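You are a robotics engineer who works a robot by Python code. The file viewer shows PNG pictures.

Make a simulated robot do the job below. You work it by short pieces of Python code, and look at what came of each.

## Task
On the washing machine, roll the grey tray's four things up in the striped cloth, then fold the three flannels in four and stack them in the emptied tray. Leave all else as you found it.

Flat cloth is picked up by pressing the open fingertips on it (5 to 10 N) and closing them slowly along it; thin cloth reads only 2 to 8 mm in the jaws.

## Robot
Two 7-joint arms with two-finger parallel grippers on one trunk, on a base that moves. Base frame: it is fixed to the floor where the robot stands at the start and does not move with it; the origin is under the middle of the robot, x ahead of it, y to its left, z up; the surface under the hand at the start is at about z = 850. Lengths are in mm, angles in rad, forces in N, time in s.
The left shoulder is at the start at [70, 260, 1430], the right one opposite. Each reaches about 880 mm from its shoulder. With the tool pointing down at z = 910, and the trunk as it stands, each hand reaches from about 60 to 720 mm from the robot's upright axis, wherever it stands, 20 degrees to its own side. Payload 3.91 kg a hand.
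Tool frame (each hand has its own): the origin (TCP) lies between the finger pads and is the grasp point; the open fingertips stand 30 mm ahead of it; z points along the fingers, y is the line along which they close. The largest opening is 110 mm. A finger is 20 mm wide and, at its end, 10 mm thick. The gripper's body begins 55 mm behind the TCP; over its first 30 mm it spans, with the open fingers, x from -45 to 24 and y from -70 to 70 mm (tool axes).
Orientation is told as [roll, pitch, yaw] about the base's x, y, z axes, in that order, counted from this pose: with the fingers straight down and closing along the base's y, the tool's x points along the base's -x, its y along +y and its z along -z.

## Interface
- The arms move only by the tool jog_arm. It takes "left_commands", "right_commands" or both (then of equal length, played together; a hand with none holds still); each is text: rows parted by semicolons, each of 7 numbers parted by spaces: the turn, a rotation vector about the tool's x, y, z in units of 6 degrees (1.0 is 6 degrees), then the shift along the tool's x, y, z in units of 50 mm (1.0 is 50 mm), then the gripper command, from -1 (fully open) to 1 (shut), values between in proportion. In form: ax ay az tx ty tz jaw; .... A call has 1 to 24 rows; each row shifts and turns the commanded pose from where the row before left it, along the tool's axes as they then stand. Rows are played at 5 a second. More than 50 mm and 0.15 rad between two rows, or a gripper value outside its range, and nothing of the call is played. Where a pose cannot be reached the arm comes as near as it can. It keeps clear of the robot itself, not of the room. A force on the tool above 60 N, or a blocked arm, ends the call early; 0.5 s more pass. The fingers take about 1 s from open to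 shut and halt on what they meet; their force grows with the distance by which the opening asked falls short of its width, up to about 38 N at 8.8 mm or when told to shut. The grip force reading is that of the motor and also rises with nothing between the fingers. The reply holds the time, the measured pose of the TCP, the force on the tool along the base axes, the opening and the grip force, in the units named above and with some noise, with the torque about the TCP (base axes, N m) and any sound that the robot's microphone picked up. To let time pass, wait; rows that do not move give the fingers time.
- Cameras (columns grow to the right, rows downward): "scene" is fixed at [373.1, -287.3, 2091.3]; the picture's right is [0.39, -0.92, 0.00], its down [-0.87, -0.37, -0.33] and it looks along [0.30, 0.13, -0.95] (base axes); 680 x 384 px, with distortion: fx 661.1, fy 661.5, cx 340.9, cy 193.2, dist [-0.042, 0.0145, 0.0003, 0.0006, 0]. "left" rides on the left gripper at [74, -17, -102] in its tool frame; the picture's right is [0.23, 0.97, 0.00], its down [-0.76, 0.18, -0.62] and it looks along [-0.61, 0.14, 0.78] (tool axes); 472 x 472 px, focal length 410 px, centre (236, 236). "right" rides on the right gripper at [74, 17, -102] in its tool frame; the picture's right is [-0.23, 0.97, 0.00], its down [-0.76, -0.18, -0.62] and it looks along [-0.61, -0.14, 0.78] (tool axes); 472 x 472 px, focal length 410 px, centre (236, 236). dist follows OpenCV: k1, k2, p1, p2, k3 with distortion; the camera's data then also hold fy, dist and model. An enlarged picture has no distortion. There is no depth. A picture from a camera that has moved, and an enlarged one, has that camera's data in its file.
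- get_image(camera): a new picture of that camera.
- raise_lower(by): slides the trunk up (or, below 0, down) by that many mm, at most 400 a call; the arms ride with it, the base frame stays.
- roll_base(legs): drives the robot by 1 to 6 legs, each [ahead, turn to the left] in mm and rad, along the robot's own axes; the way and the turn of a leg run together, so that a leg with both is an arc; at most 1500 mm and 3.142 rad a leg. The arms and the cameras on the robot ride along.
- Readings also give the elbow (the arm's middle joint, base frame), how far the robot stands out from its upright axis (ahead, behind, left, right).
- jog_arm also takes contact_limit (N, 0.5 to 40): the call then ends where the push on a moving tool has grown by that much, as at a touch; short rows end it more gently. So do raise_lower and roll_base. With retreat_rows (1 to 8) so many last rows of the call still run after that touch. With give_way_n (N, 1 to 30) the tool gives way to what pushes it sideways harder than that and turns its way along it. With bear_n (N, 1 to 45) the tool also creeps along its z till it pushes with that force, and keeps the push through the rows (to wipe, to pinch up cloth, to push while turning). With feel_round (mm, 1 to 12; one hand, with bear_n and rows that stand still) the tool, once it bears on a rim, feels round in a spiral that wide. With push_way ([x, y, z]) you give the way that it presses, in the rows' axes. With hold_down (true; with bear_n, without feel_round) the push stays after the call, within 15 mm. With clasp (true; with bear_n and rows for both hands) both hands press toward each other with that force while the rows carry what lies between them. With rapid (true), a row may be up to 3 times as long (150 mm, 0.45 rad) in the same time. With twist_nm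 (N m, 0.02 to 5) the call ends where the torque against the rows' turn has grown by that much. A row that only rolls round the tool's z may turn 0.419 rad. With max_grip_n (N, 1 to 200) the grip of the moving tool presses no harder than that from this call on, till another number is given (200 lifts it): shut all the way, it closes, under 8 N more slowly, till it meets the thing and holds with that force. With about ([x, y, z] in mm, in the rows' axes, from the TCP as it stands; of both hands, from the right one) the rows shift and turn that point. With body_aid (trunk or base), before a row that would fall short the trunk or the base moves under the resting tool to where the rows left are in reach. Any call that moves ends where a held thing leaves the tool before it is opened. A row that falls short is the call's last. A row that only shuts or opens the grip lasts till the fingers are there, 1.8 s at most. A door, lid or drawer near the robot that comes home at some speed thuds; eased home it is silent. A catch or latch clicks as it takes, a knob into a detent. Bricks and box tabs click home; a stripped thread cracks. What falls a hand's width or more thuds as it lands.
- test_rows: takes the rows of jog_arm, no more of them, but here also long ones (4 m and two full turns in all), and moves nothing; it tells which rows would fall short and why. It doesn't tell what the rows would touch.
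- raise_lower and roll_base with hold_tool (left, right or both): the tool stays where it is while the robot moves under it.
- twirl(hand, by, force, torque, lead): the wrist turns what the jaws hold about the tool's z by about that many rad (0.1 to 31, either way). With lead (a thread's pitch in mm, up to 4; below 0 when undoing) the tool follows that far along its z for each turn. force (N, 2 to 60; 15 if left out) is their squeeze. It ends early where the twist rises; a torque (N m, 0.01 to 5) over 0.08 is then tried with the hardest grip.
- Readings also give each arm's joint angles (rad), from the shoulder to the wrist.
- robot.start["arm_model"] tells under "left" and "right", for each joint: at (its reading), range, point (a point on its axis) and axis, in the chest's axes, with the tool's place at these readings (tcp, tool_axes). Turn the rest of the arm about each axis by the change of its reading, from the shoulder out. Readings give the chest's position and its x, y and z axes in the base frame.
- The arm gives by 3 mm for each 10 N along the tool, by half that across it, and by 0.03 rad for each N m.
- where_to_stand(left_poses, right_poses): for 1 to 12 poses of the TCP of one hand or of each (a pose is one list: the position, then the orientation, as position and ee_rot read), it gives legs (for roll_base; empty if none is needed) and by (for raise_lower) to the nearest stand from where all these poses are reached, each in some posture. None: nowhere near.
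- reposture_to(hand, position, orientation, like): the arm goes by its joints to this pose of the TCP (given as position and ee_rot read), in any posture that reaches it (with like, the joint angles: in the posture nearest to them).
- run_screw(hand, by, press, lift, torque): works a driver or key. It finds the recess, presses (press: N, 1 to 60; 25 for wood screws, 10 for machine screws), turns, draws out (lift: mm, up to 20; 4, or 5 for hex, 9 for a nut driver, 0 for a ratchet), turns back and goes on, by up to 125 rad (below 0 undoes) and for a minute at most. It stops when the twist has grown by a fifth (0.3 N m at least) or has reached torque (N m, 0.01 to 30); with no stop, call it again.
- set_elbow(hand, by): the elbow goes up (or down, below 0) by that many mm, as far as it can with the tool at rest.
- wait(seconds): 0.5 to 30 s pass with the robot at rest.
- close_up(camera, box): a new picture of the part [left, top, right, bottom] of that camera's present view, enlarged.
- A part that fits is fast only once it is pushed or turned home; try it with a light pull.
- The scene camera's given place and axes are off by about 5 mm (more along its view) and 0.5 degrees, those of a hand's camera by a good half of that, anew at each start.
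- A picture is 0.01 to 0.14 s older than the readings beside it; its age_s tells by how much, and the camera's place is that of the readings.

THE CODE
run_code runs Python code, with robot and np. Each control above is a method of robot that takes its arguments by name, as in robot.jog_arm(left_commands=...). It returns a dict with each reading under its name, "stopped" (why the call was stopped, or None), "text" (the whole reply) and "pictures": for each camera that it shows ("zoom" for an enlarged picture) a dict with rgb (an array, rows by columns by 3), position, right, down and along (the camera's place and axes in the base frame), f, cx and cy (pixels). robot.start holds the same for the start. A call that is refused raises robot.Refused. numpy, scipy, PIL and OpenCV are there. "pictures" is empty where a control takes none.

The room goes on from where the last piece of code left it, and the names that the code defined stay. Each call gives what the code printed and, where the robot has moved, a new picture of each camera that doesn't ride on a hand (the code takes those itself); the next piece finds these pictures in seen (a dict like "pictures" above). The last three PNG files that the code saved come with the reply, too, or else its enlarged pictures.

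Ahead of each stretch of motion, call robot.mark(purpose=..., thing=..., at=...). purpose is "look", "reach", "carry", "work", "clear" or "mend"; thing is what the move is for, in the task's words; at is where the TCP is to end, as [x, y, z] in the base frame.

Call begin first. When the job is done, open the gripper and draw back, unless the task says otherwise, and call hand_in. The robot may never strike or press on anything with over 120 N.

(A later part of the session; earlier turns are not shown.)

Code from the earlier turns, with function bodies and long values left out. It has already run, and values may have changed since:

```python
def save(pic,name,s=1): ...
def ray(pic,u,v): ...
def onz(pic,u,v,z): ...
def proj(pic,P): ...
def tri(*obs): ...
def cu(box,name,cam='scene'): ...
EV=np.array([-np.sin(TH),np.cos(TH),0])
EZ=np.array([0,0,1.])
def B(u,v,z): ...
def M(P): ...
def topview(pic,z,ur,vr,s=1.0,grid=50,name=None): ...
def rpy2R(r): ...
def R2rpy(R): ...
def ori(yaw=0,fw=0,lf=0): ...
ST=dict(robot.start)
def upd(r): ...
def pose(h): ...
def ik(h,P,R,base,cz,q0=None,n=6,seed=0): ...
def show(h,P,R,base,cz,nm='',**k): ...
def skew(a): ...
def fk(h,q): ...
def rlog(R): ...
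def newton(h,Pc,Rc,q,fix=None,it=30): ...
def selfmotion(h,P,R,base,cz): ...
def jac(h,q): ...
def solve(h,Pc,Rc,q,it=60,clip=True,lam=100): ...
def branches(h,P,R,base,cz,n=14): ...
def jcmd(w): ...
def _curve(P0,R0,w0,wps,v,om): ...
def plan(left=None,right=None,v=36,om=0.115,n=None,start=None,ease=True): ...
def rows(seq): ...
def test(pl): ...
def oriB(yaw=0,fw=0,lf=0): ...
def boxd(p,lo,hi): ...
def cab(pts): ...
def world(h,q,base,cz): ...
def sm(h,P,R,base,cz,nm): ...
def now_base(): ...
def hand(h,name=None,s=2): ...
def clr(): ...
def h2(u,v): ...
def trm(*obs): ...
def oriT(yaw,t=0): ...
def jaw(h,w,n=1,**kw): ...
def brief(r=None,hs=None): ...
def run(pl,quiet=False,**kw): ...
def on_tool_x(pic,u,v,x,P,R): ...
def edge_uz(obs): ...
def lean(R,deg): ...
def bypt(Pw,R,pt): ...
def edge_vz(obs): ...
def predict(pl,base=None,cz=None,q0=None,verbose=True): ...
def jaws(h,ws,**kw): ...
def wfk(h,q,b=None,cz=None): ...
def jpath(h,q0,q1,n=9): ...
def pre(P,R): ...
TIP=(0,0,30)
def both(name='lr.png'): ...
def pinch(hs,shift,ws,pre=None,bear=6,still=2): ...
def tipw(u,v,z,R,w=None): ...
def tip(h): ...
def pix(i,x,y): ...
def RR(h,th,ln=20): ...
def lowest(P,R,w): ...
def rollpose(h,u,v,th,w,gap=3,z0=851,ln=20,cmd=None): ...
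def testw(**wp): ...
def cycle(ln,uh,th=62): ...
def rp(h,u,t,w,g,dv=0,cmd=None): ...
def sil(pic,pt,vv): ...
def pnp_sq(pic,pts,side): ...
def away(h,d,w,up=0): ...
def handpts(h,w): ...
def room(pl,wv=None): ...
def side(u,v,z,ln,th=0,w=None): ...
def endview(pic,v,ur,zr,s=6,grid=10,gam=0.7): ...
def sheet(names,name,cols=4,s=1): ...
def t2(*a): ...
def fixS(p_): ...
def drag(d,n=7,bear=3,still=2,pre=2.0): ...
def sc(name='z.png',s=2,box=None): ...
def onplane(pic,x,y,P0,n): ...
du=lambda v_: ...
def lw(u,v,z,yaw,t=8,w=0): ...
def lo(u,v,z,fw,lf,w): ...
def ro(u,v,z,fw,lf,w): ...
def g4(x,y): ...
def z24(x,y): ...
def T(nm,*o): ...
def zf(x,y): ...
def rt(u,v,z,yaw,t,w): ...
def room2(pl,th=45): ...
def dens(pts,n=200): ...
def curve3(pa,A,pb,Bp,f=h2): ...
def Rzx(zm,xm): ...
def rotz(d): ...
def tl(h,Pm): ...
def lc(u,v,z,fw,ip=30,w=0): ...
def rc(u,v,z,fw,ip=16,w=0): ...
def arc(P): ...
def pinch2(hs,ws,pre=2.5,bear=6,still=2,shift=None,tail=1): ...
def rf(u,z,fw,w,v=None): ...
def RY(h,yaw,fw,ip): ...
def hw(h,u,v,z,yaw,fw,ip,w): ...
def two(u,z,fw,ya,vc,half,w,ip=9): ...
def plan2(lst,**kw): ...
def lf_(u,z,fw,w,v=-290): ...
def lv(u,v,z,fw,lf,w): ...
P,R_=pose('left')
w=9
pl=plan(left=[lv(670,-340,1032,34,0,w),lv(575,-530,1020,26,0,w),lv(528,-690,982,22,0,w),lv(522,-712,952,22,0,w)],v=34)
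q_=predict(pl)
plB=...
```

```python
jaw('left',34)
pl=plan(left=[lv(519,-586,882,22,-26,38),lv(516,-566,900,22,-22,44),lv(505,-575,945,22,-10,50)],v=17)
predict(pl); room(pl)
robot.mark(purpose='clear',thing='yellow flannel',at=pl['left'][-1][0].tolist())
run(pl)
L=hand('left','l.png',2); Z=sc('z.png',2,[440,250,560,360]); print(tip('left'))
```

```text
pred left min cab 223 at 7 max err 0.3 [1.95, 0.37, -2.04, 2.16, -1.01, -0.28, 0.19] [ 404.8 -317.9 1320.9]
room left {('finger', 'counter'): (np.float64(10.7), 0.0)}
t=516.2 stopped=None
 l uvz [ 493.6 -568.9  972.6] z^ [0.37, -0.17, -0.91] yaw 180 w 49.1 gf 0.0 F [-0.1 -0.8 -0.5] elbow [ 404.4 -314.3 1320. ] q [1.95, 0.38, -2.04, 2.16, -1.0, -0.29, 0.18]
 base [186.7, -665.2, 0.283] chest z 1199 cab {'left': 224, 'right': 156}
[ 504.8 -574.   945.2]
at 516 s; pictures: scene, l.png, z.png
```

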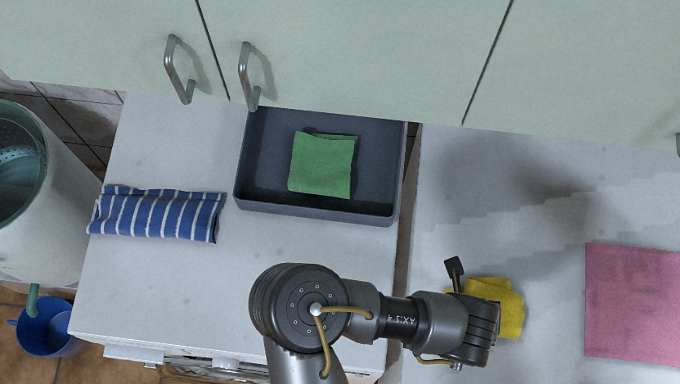

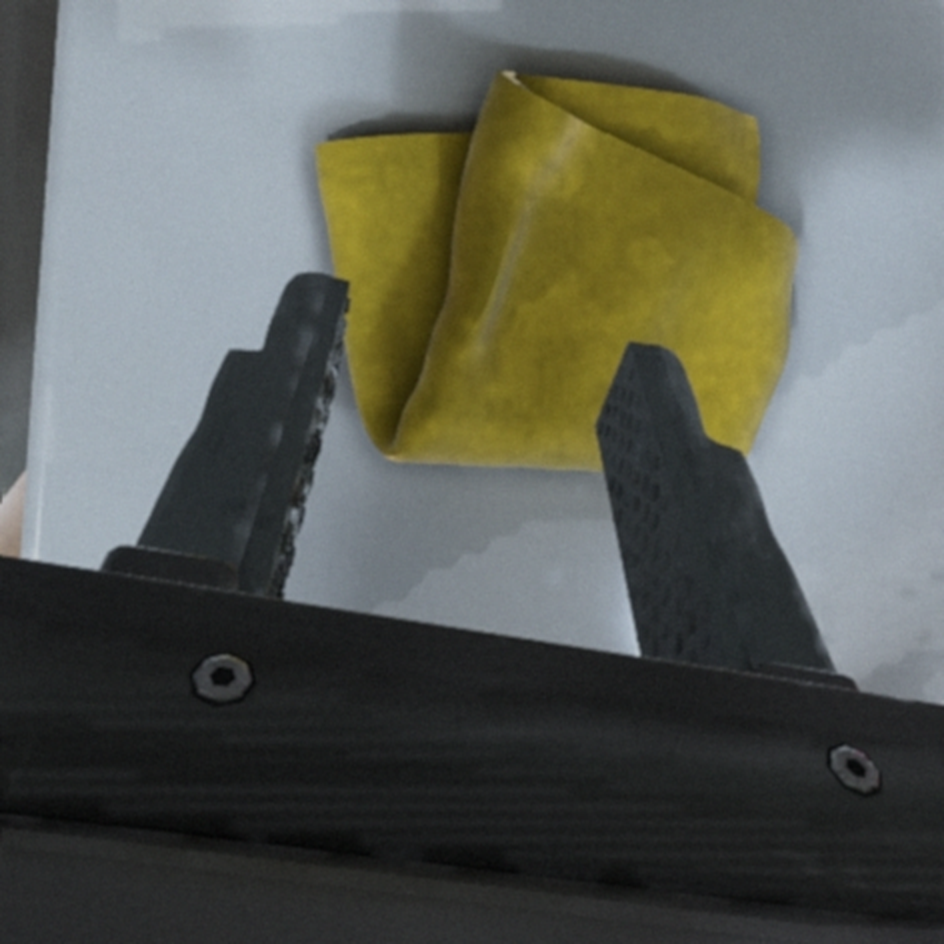

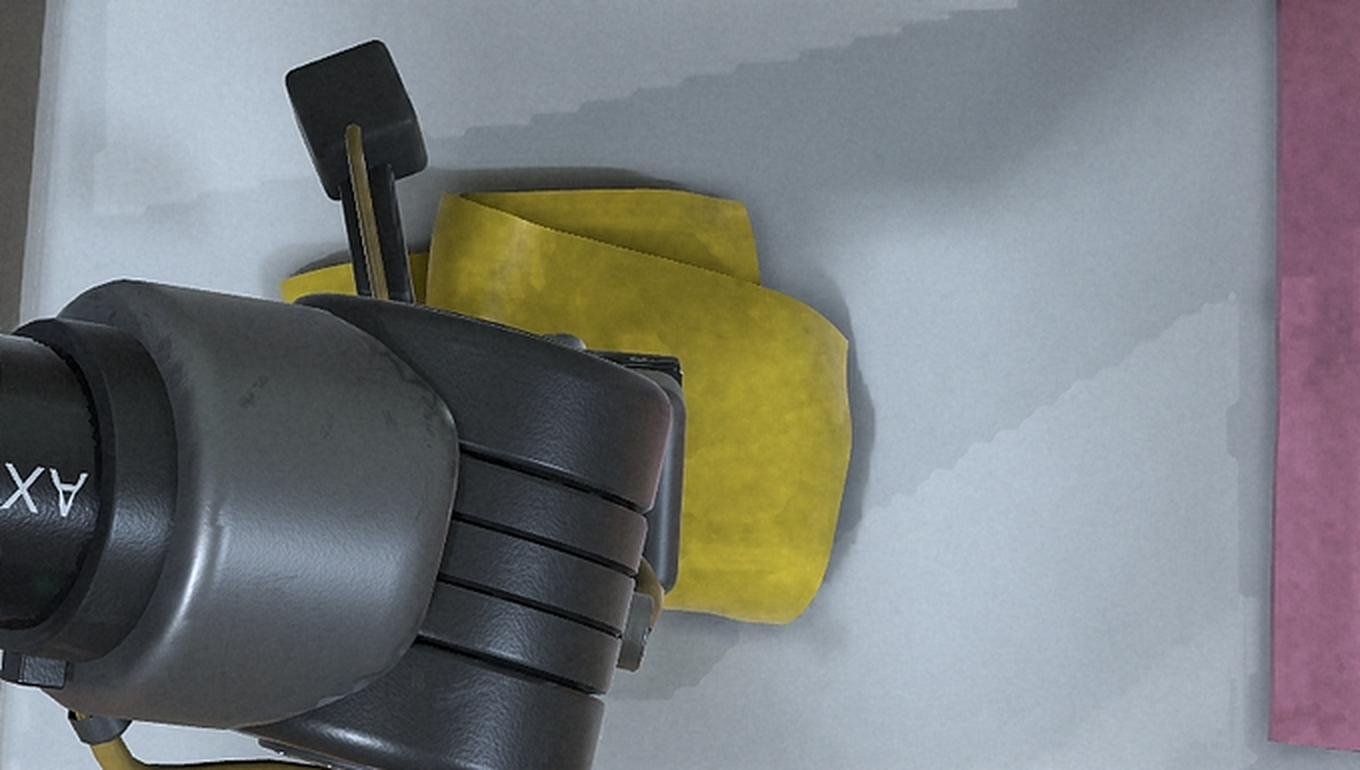

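```python
T('top tube end',(L,*h2(506,73)),(Z,*h2(444,194)))
T('2nd corner',(L,*h2(755,118)),(Z,*h2(745,205)))
T('top corner',(L,*h2(796,238)),(Z,*h2(848,342)))
T('bottom tube end',(L,*h2(318,145)),(Z,*h2(283,282)))
topview(L,866,(420,620),(-740,-520),4.5,20,'top.png')
a=cu([140,20,410,250],'a.png','left'); save(a,'a.png',2.4)
```

```text
top tube end [ 556.8 -579.9  909.7] [0.2 0.2]
2nd corner [ 573.7 -669.2  861.8] [0.9 0.9]
top corner [ 543.6 -700.7  852.8] [1.1 1.1]
bottom tube end [ 536.9 -546.5  868.9] [1.2 1.2]
at 516 s; pictures: top.png, a.png
```

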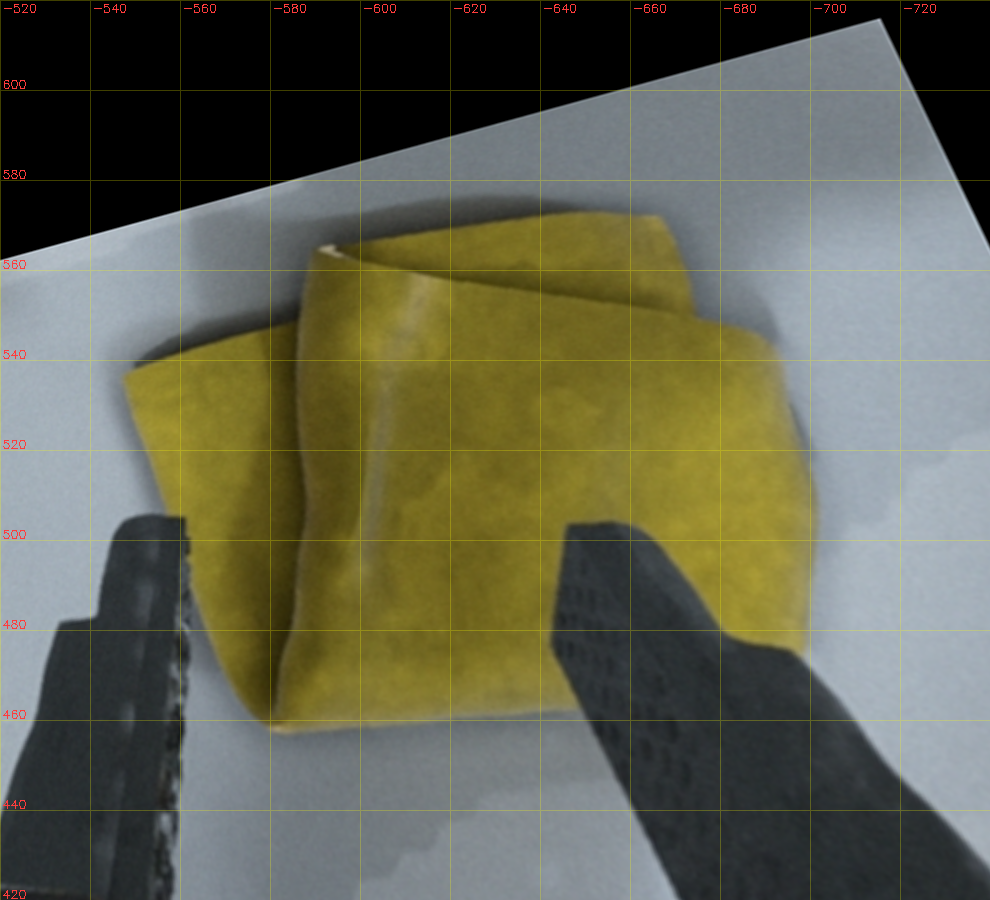

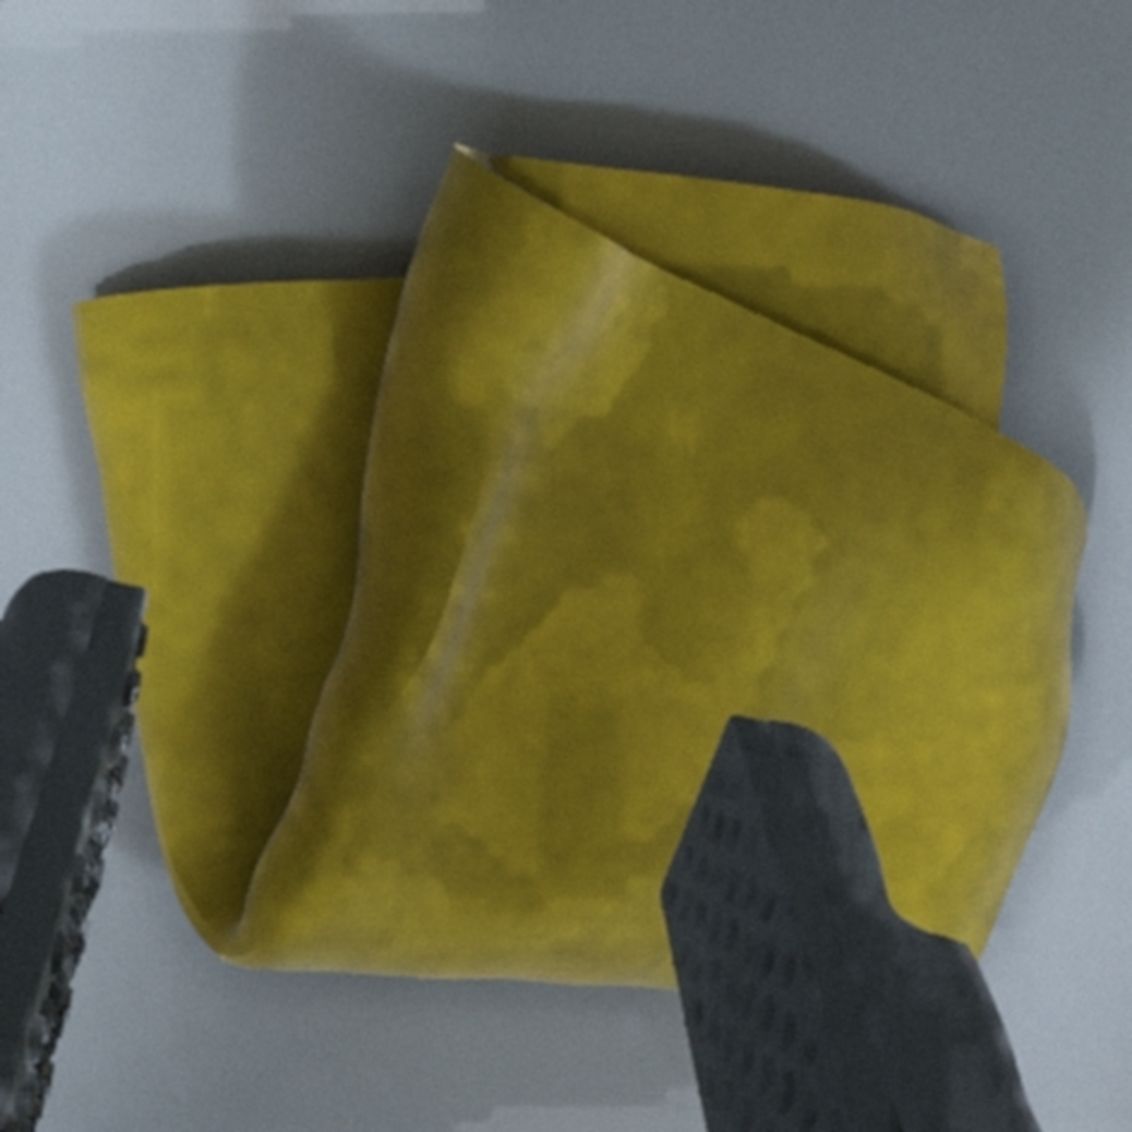

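```python
ACT=['left','right']
def rv(u,v,z,yaw,fw,lf,w): return tipw(u,v,z,ori(yaw,fw,lf),w)
pl=plan(left=[rv(503,-500,955,-174,14,-8,44),rv(505,-420,955,-166,6,-6,40),rv(508,-385,950,-162,2,-5,38)],
        right=[rv(545,-860,965,115,2,7,44),rv(542,-700,965,155,1,3,40),rv(540,-591,934,180,0,0,40)],v=40,om=0.135)
predict(pl); room(pl); test(pl)
print([round(float(np.linalg.norm(a[0]-b[0]))) for a,b in zip(pl['left'],pl['right'])])
robot.mark(purpose='mend',thing='yellow flannel',at=pl['right'][-1][0].tolist())
run(pl)
R=hand('right','r.png',2); Z=sc('z.png',2,[440,250,560,360]); print(tip('right'))
```

```text
pred left min cab 184 at 14 max err 0.3 [2.03, 0.73, -2.16, 1.89, -1.11, 0.24, -0.13] [ 338.2 -196.5 1316.8]
pred right min cab 136 at 5 max err 0.3 [1.88, -0.38, -2.12, 1.02, -1.12, 0.58, -0.11] [ 393.9 -785.4 1286.3]
room left {}
room right {}
TEST (14 rows): every row is in reach
[425, 417, 403, 387, 372, 357, 343, 330, 315, 299, 280, 260, 237, 220, 212]
t=519.7 stopped=None
 l uvz [ 506.  -382.9  979.7] z^ [0.04, -0.08, -1.0] yaw -162 w 37.1 gf 0.1 F [-0.5 -0.7 -0.1] elbow [ 338.7 -196.3 1318. ] q [2.04, 0.72, -2.16, 1.9, -1.11, 0.24, -0.11]
 r uvz [ 540.7 -590.3  965. ] z^ [0.0, 0.0, -1.0] yaw 180 w 40.2 gf 0.0 F [-0.2  0.2  0.1] elbow [ 391.8 -784.5 1297. ] q [1.91, -0.38, -2.18, 1.07, -1.03, 0.62, -0.04]
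 base [186.7, -665.2, 0.283] chest z 1199 cab {'left': 185, 'right': 183}
[ 540.7 -590.2  935. ]
at 520 s; pictures: scene, r.png, z.png
```

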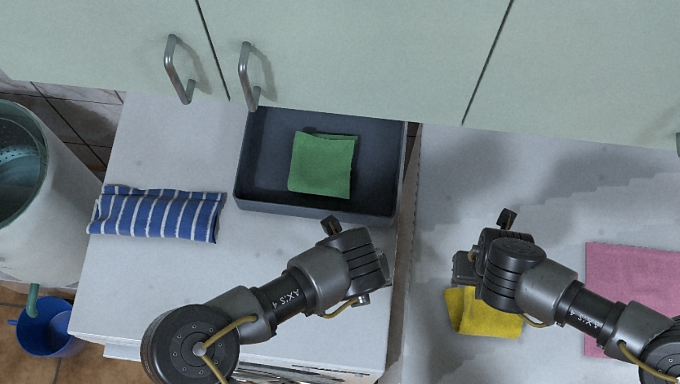

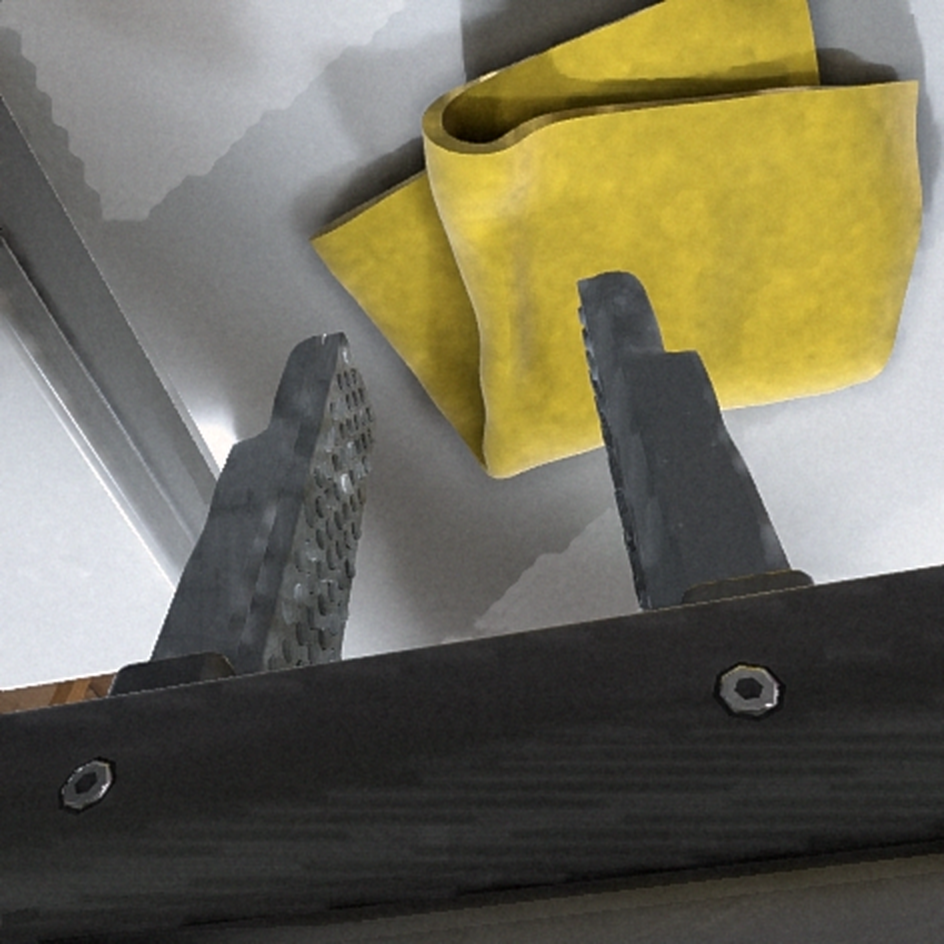

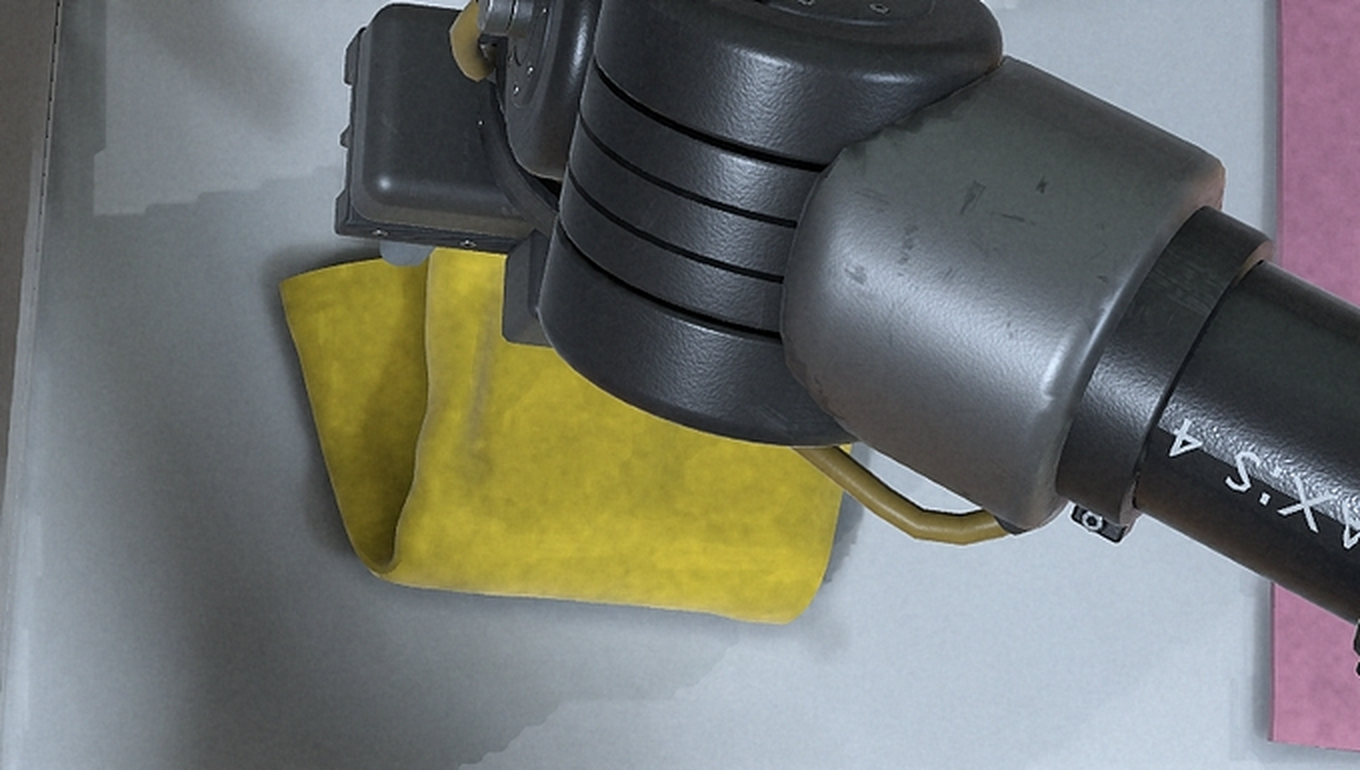

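```python
T('top corner',(L,*h2(796,238)),(R,*h2(918,82)))
T('loop left',(L,*h2(503,73)),(R,*h2(425,122)))
T('bottom end',(L,*h2(318,145)),(R,*h2(312,240)))
T('closed corner',(L,*h2(392,460)),(R,*h2(495,476)))
e1=curve3(L,[(530,88),(560,106),(600,128),(680,166),(755,204)],R,[(425,125),(440,147),(480,154),(515,143),(560,120),(660,105),(770,93),(918,82)])
e2=curve3(L,[(530,77),(580,81),(640,88)],R,[(425,120),(445,95),(500,70),(560,44),(665,0)])
```

```text
top corner [ 543.7 -698.4  858.2] [1. 1.]
loop left [ 564.1 -586.9  875.6] [2.1 2.1]
bottom end [ 538.1 -547.3  858.4] [1.6 1.6]
closed corner [ 460.3 -579.3  873.5] [1. 1.]
(530, 88) [ 559.8 -593.4  884.2] 0.1
(560, 106) [ 558.1 -603.2  881.1] 0.1
(600, 128) [ 557.4 -619.1  870.8] 0.1
(680, 166) [ 553.9 -646.4  868.2] 0.2
(755, 204) [ 549.6 -673.6  867.2] 0.0
(530, 77) [ 567.4 -601.7  855.5] 0.0
(580, 81) [ 569.8 -615.7  856.7] 0.0
(640, 88) [ 572.5 -633.6  857. ] 0.0
at 520 s; pictures: none, as the robot has not moved
```

```python
pl=plan(right=[rv(544,-593,866,180,0,0,38)],v=20)
predict(pl)
robot.mark(purpose='mend',thing='yellow flannel',at=pl['right'][-1][0].tolist())
run(pl,quiet=True); jaw('right',0); brief()
R=hand('right','r.png',2)
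pl=plan(right=[rv(543,-600,900,176,0,0,0),rv(528,-645,930,140,0,6,0),rv(492,-688,935,98,2,12,0)],v=22,om=0.135)
predict(pl); test(pl)
```

```text
pred right min cab 180 at 0 max err 0.6 [1.6, -0.38, -1.87, 0.79, -1.37, 0.24, -0.38] [ 403.7 -782.4 1199.6]
t=522.6 stopped=None
 l uvz [ 505.8 -383.   979.9] z^ [0.04, -0.08, -1.0] yaw -162 w 37.1 gf 0.0 F [-0.5 -0.6 -0.2] elbow [ 339.6 -196.6 1318. ] q [2.03, 0.72, -2.16, 1.9, -1.11, 0.23, -0.11]
 r uvz [ 544.6 -593.6  896.6] z^ [-0.0, -0.0, -1.0] yaw -180 w 4.7 gf 38.2 F [0.  0.  2.4] elbow [ 403.  -781.5 1236. ] q [1.73, -0.39, -2.16, 0.96, -1.09, 0.49, -0.15]
 base [186.7, -665.2, 0.283] chest z 1199 cab {'left': 185, 'right': 214}
pred right min cab 157 at 6 max err 0.7 [1.58, 0.16, -1.48, 1.69, -1.45, -0.01, 1.39] [ 442.  -979.6 1205.3]
TEST (14 rows): every row is in reach
at 523 s; pictures: scene, r.png
```

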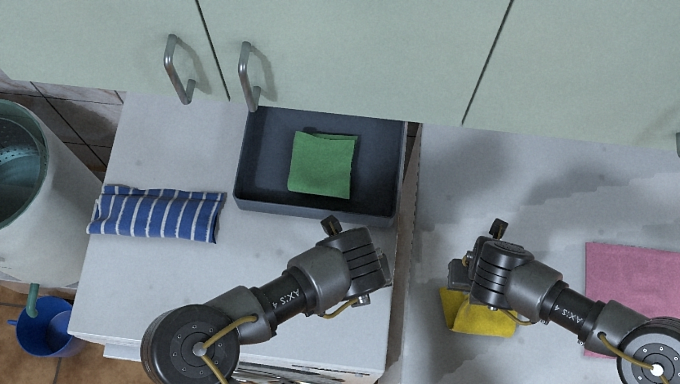

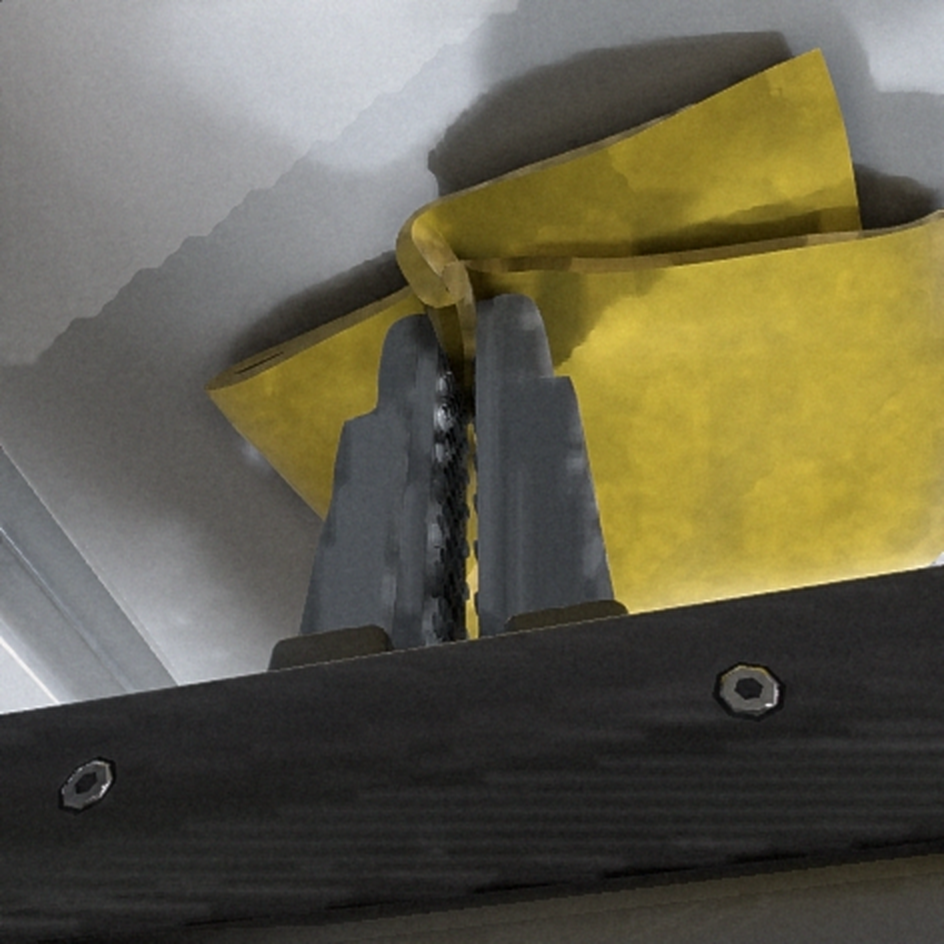

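```python
pl=plan(right=[rv(543,-600,895,174,0,0,0),rv(530,-640,918,138,0,8,0),tipw(500,-678,922,oriT(100,18),0)],
        left=[rv(509,-400,948,-162,2,-6,38),rv(514,-450,935,-161,1,-9,38),rv(520,-520,912,-159,0,-13,38)],v=24,om=0.135)
predict(pl); test(pl)
def gap(pl):
    out=[]
    for a,b in zip(pl['left'],pl['right']):
        A=np.vstack([a[0]+X@a[1].T for X in handpts('left',max(a[2],2)).values()]); Bq=np.vstack([b[0]+X@b[1].T for X in handpts('right',max(b[2],2)).values()])
        from scipy.spatial import cKDTree
        out.append(round(float(cKDTree(A).query(Bq)[0].min())))
    print('gap',out)
gap(pl)
run(pl)
L,R=both('lr.png'); Z=sc('z.png',2,[420,240,580,384]); print(tip('left'),tip('right'))
```

```text
pred left min cab 182 at 7 max err 0.3 [1.86, 0.52, -2.05, 1.81, -0.97, 0.23, 0.1] [ 395.5 -266.2 1281.5]
pred right min cab 160 at 5 max err 0.7 [1.48, 0.18, -1.39, 1.57, -1.44, 0.02, 1.21] [ 440.3 -987.5 1169.8]
TEST (13 rows): every row is in reach
gap [89, 77, 64, 60, 60, 63, 67, 70, 73, 76, 80, 82, 80, 79]
t=525.6 stopped=None
 l uvz [ 520.5 -513.5  941.4] z^ [-0.0, -0.23, -0.97] yaw -158 w 37.1 gf 0.1 F [ 0.3 -0.4  0.3] elbow [ 395.8 -264.9 1280. ] q [1.85, 0.52, -2.04, 1.81, -0.97, 0.23, 0.1]
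 r uvz [ 500.7 -687.3  950. ] z^ [-0.05, 0.3, -0.95] yaw 100 w 4.3 gf 38.1 F [ 0.2  0.3 -0.3] elbow [ 440.9 -991.4 1215. ] q [1.62, 0.2, -1.62, 1.63, -1.23, 0.13, 1.28]
 base [186.7, -665.2, 0.283] chest z 1199 cab {'left': 186, 'right': 180}
[ 520.5 -520.4  912.2] [ 499.2 -678.2  921.4]
at 526 s; pictures: scene, lr.png, z.png
```

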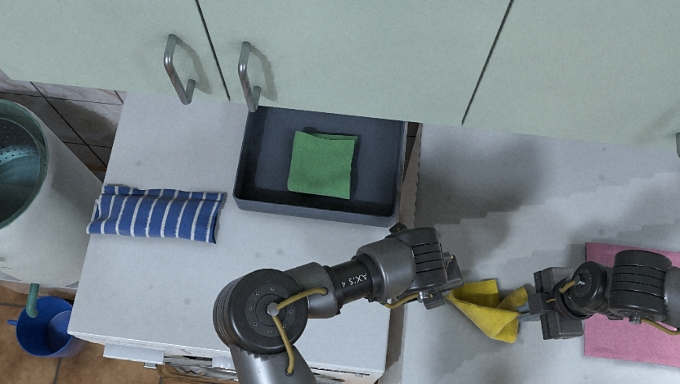

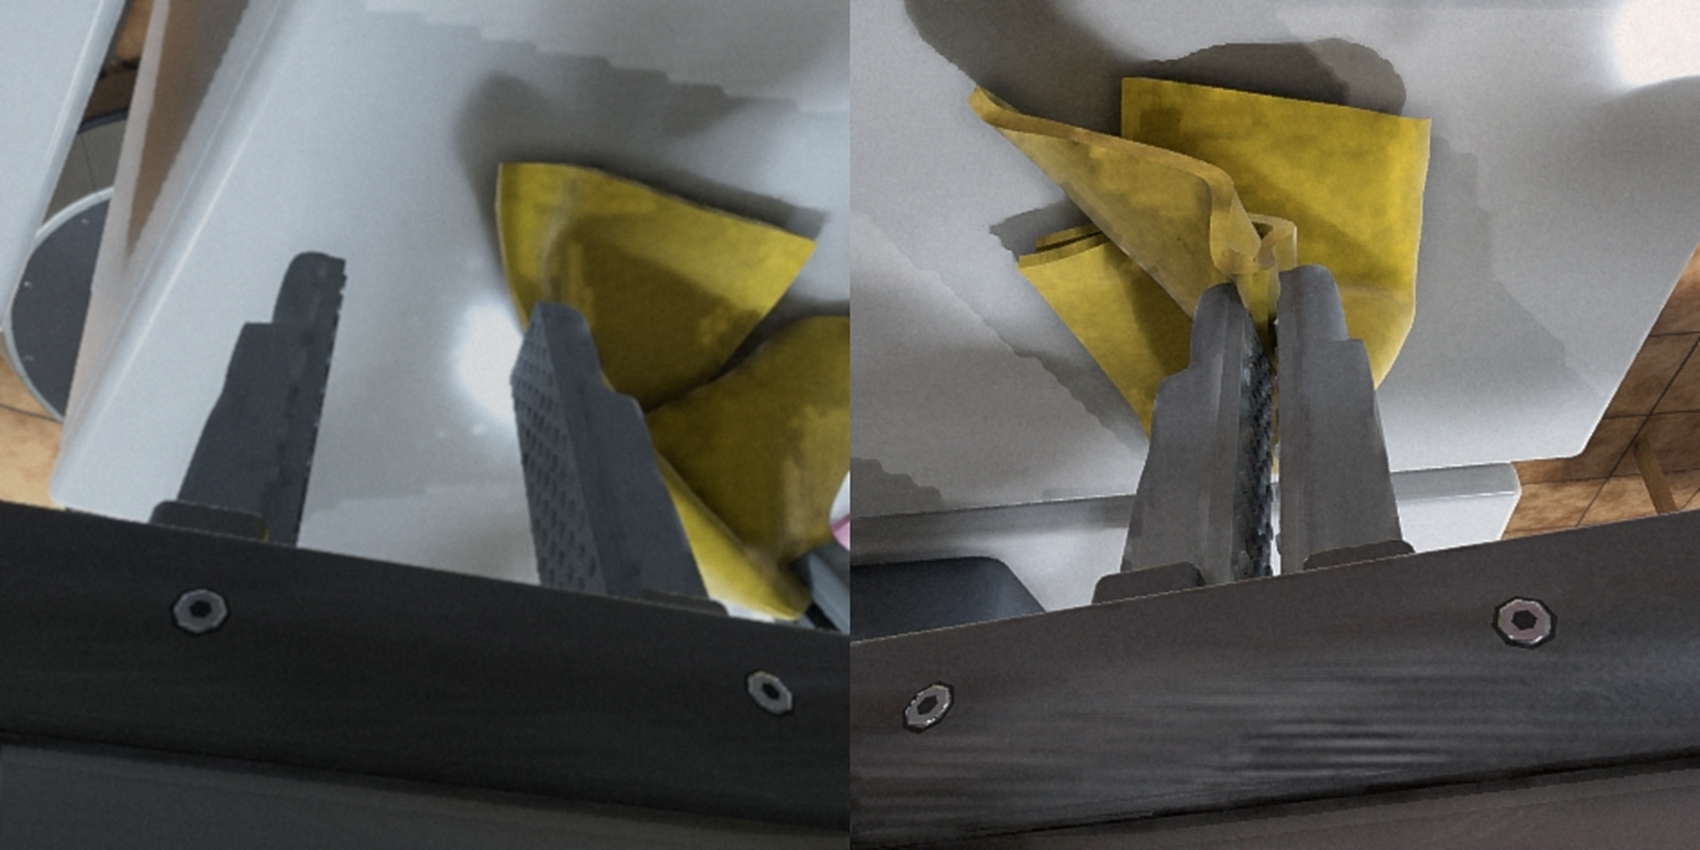

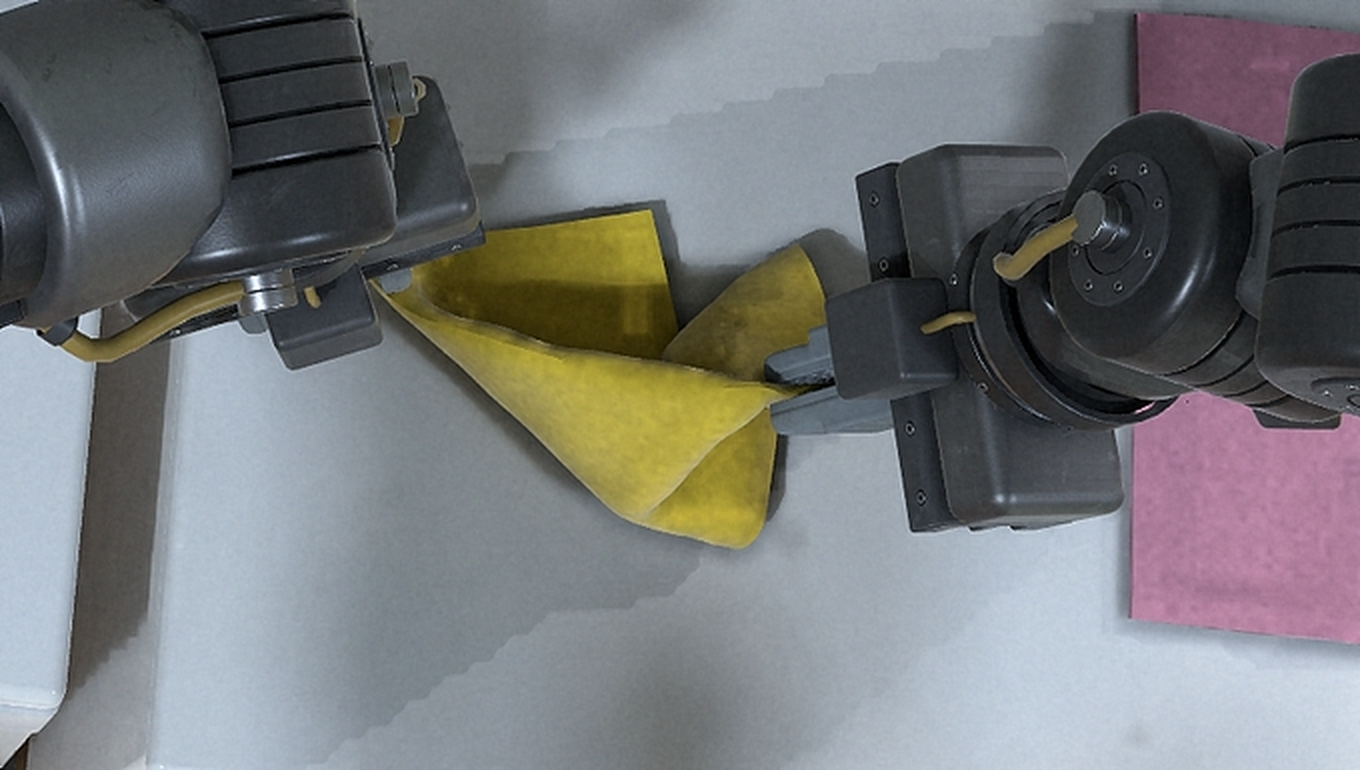

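```python
T('end',(L,*pix(0,499,165)),(Z,*h2(370,281)))
T('corner',(L,*pix(0,815,240)),(Z,*h2(651,210)))
T('corner',(L,*pix(0,815,240)),(R,*pix(1,1020,266)))
sp=curve3(L,[(2*pix(0,x,y)[0]+.5,2*pix(0,x,y)[1]+.5) for x,y in[(497,200),(505,255),(525,315)]],Z,[(365,277),(400,298),(440,318),(480,332),(560,352),(650,364)])
a=cu([250,60,472,260],'a.png','left'); save(a,'a.png',2.4)
```

```text
end [ 536.6 -546.4  852. ] [0.9 0.9]
corner [ 570.5 -641.3  864. ] [0.1 0.1]
corner [ 570.8 -642.4  863.2] [0.5 0.5]
(552.0368991559307, 222.18350066637052) [ 532.9 -545.3  865.6] 0.0
(560.9218391825855, 283.2674633496224) [ 527.9 -546.   883.5] 0.0
(583.1341892492226, 349.90451354953353) [ 521.4 -553.7  895.3] 0.0
at 526 s; pictures: a.png
```

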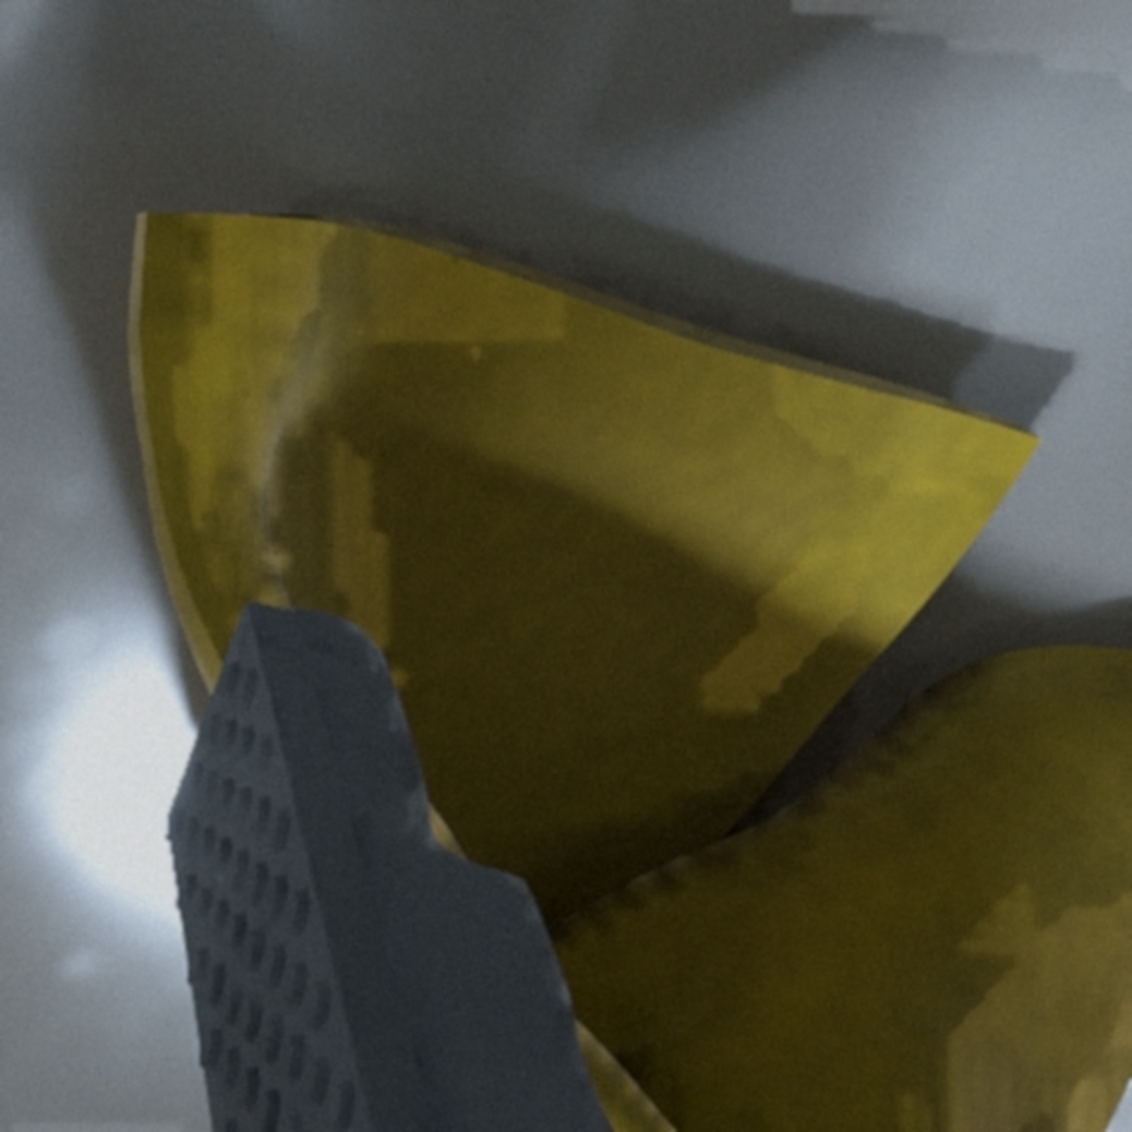

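```python
for (x,y),zs in zip([(499,165),(497,200),(505,255),(525,315)],[(856,866),(860,872),(866,884),(874,896)]):
    print([np.round(M(onz(L,*pix(0,x,y),z))).tolist() for z in zs])
pl=plan(left=[rv(523,-545,892,-158,0,-11,38),rv(521,-552,861,-158,0,-8,38)],v=18)
predict(pl); room(pl); gap({'left':pl['left'],'right':[(*pose('right'),0)]*len(pl['left'])})
robot.mark(purpose='mend',thing='yellow flannel',at=pl['left'][-1][0].tolist())
run(pl)
L=hand('left','l.png',2)
```

```text
[[538.0, -545.0, 856.0], [541.0, -540.0, 866.0]]
[[531.0, -549.0, 860.0], [535.0, -542.0, 872.0]]
[[521.0, -557.0, 866.0], [528.0, -546.0, 884.0]]
[[512.0, -570.0, 874.0], [522.0, -553.0, 896.0]]
pred left min cab 186 at 0 max err 0.3 [1.76, 0.37, -2.08, 1.73, -0.98, 0.14, 0.17] [ 422.4 -319.5 1253.5]
room left {('finger', 'counter'): (np.float64(4.4), 6.0)}
gap [79, 71, 60, 53, 49, 50, 52]
t=527.2 stopped=None
 l uvz [ 520.7 -547.5  890.8] z^ [-0.0, -0.13, -0.99] yaw -158 w 37.1 gf 0.1 F [-0.2 -0.6  0.5] elbow [ 422.3 -320.6 1256. ] q [1.78, 0.35, -2.09, 1.73, -0.97, 0.15, 0.18]
 r uvz [ 500.8 -687.3  949.9] z^ [-0.05, 0.3, -0.95] yaw 100 w 4.3 gf 37.8 F [ 0.2  0.2 -0.1] elbow [ 440.9 -991.4 1214. ] q [1.62, 0.2, -1.62, 1.63, -1.23, 0.14, 1.28]
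 base [186.7, -665.2, 0.283] chest z 1196 cab {'left': 211, 'right': 181}
at 527 s; pictures: scene, l.png
```

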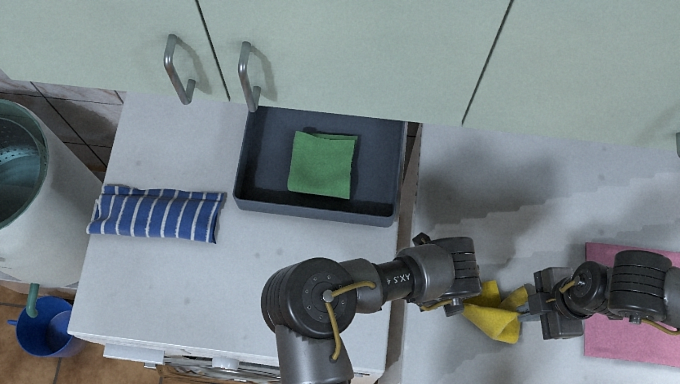

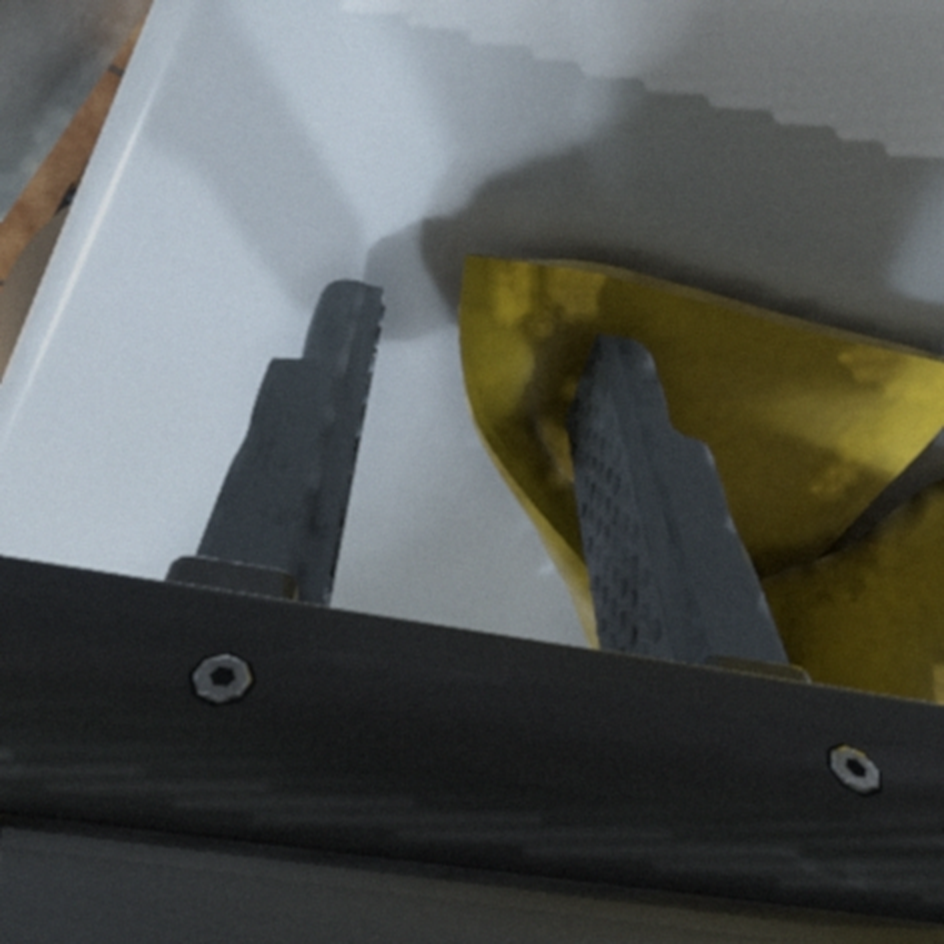

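```python
P,R_=pose('left'); yr=-R_[:,1]*np.sign(R_[:,1]@EV); yr[2]=0
run(plan(left=[(P+yr*9-1.5*EZ,R_,10)],n=3,ease=False),quiet=True)
jaw('left',0); brief()
L=hand('left','l1.png',2)
pl=plan(left=[rv(524,-556,905,-140,0,-8,0),rv(545,-552,948,-108,2,-8,0),hw('left',572,-551,962,0,4,9,0)],
        right=[tipw(508,-690,935,oriT(98,16),0),tipw(540,-700,955,oriT(94,12),0),hw('right',572,-705,962,0,4,9,0)],v=20,om=0.13)
predict(pl); test(pl); gap(pl)
print([round(float(np.linalg.norm((a[0]+a[1]@np.array(TIP))-(b[0]+b[1]@np.array(TIP))))) for a,b in zip(pl['left'],pl['right'])])
if ST['left_grip_width']>3:
    run(pl)
    L,R=both('lr.png'); Z=sc('z.png',2,[420,220,600,384]); print(tip('left'),tip('right'))
```

```text
t=529.1 stopped=None
 l uvz [ 524.  -556.5  890. ] z^ [-0.0, -0.14, -0.99] yaw -158 w 4.7 gf 38.2 F [-0.2 -0.9  1.6] elbow [ 424.9 -329.6 1254. ] q [1.77, 0.33, -2.08, 1.7, -0.97, 0.16, 0.18]
 r uvz [ 500.9 -687.2  949.7] z^ [-0.05, 0.3, -0.95] yaw 100 w 4.3 gf 37.9 F [ 0.1  0.2 -0.3] elbow [ 440.9 -991.4 1214. ] q [1.62, 0.2, -1.62, 1.63, -1.23, 0.14, 1.28]
 base [186.7, -665.2, 0.283] chest z 1196 cab {'left': 210, 'right': 181}
pred left min cab 133 at 11 max err 0.3 [1.87, 0.39, -1.89, 1.61, -1.18, 0.25, 1.25] [ 411.9 -314.8 1292.8]
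pred right min cab 122 at 11 max err 0.3 [1.75, 0.1, -1.69, 1.37, -1.34, 0.17, 1.29] [ 437.5 -958.7 1261.1]
TEST (11 rows): every row is in reach
gap [45, 42, 40, 43, 46, 51, 55, 61, 69, 80, 88, 92]
[135, 135, 136, 138, 140, 142, 144, 147, 149, 151, 153, 154]
t=531.8 stopped=None
 l uvz [ 570.1 -546.5  990.9] z^ [0.07, -0.16, -0.98] yaw -90 w 4.3 gf 38.8 F [-0.2 -3.4 -0.2] elbow [ 412.9 -313.6 1290. ] q [1.85, 0.38, -1.87, 1.6, -1.19, 0.24, 1.24]
 r uvz [ 569.7 -709.5  991.2] z^ [0.07, 0.16, -0.98] yaw 90 w 4.3 gf 38.1 F [0.1 3.1 0. ] elbow [ 433.9 -958.1 1282. ] q [1.81, 0.11, -1.81, 1.41, -1.22, 0.24, 1.35]
 base [186.7, -665.2, 0.283] chest z 1198 cab {'left': 132, 'right': 126}
[ 572.1 -551.3  961.4] [ 571.7 -704.7  961.7]
at 533 s; pictures: scene, l1.png, lr.png, z.png
```

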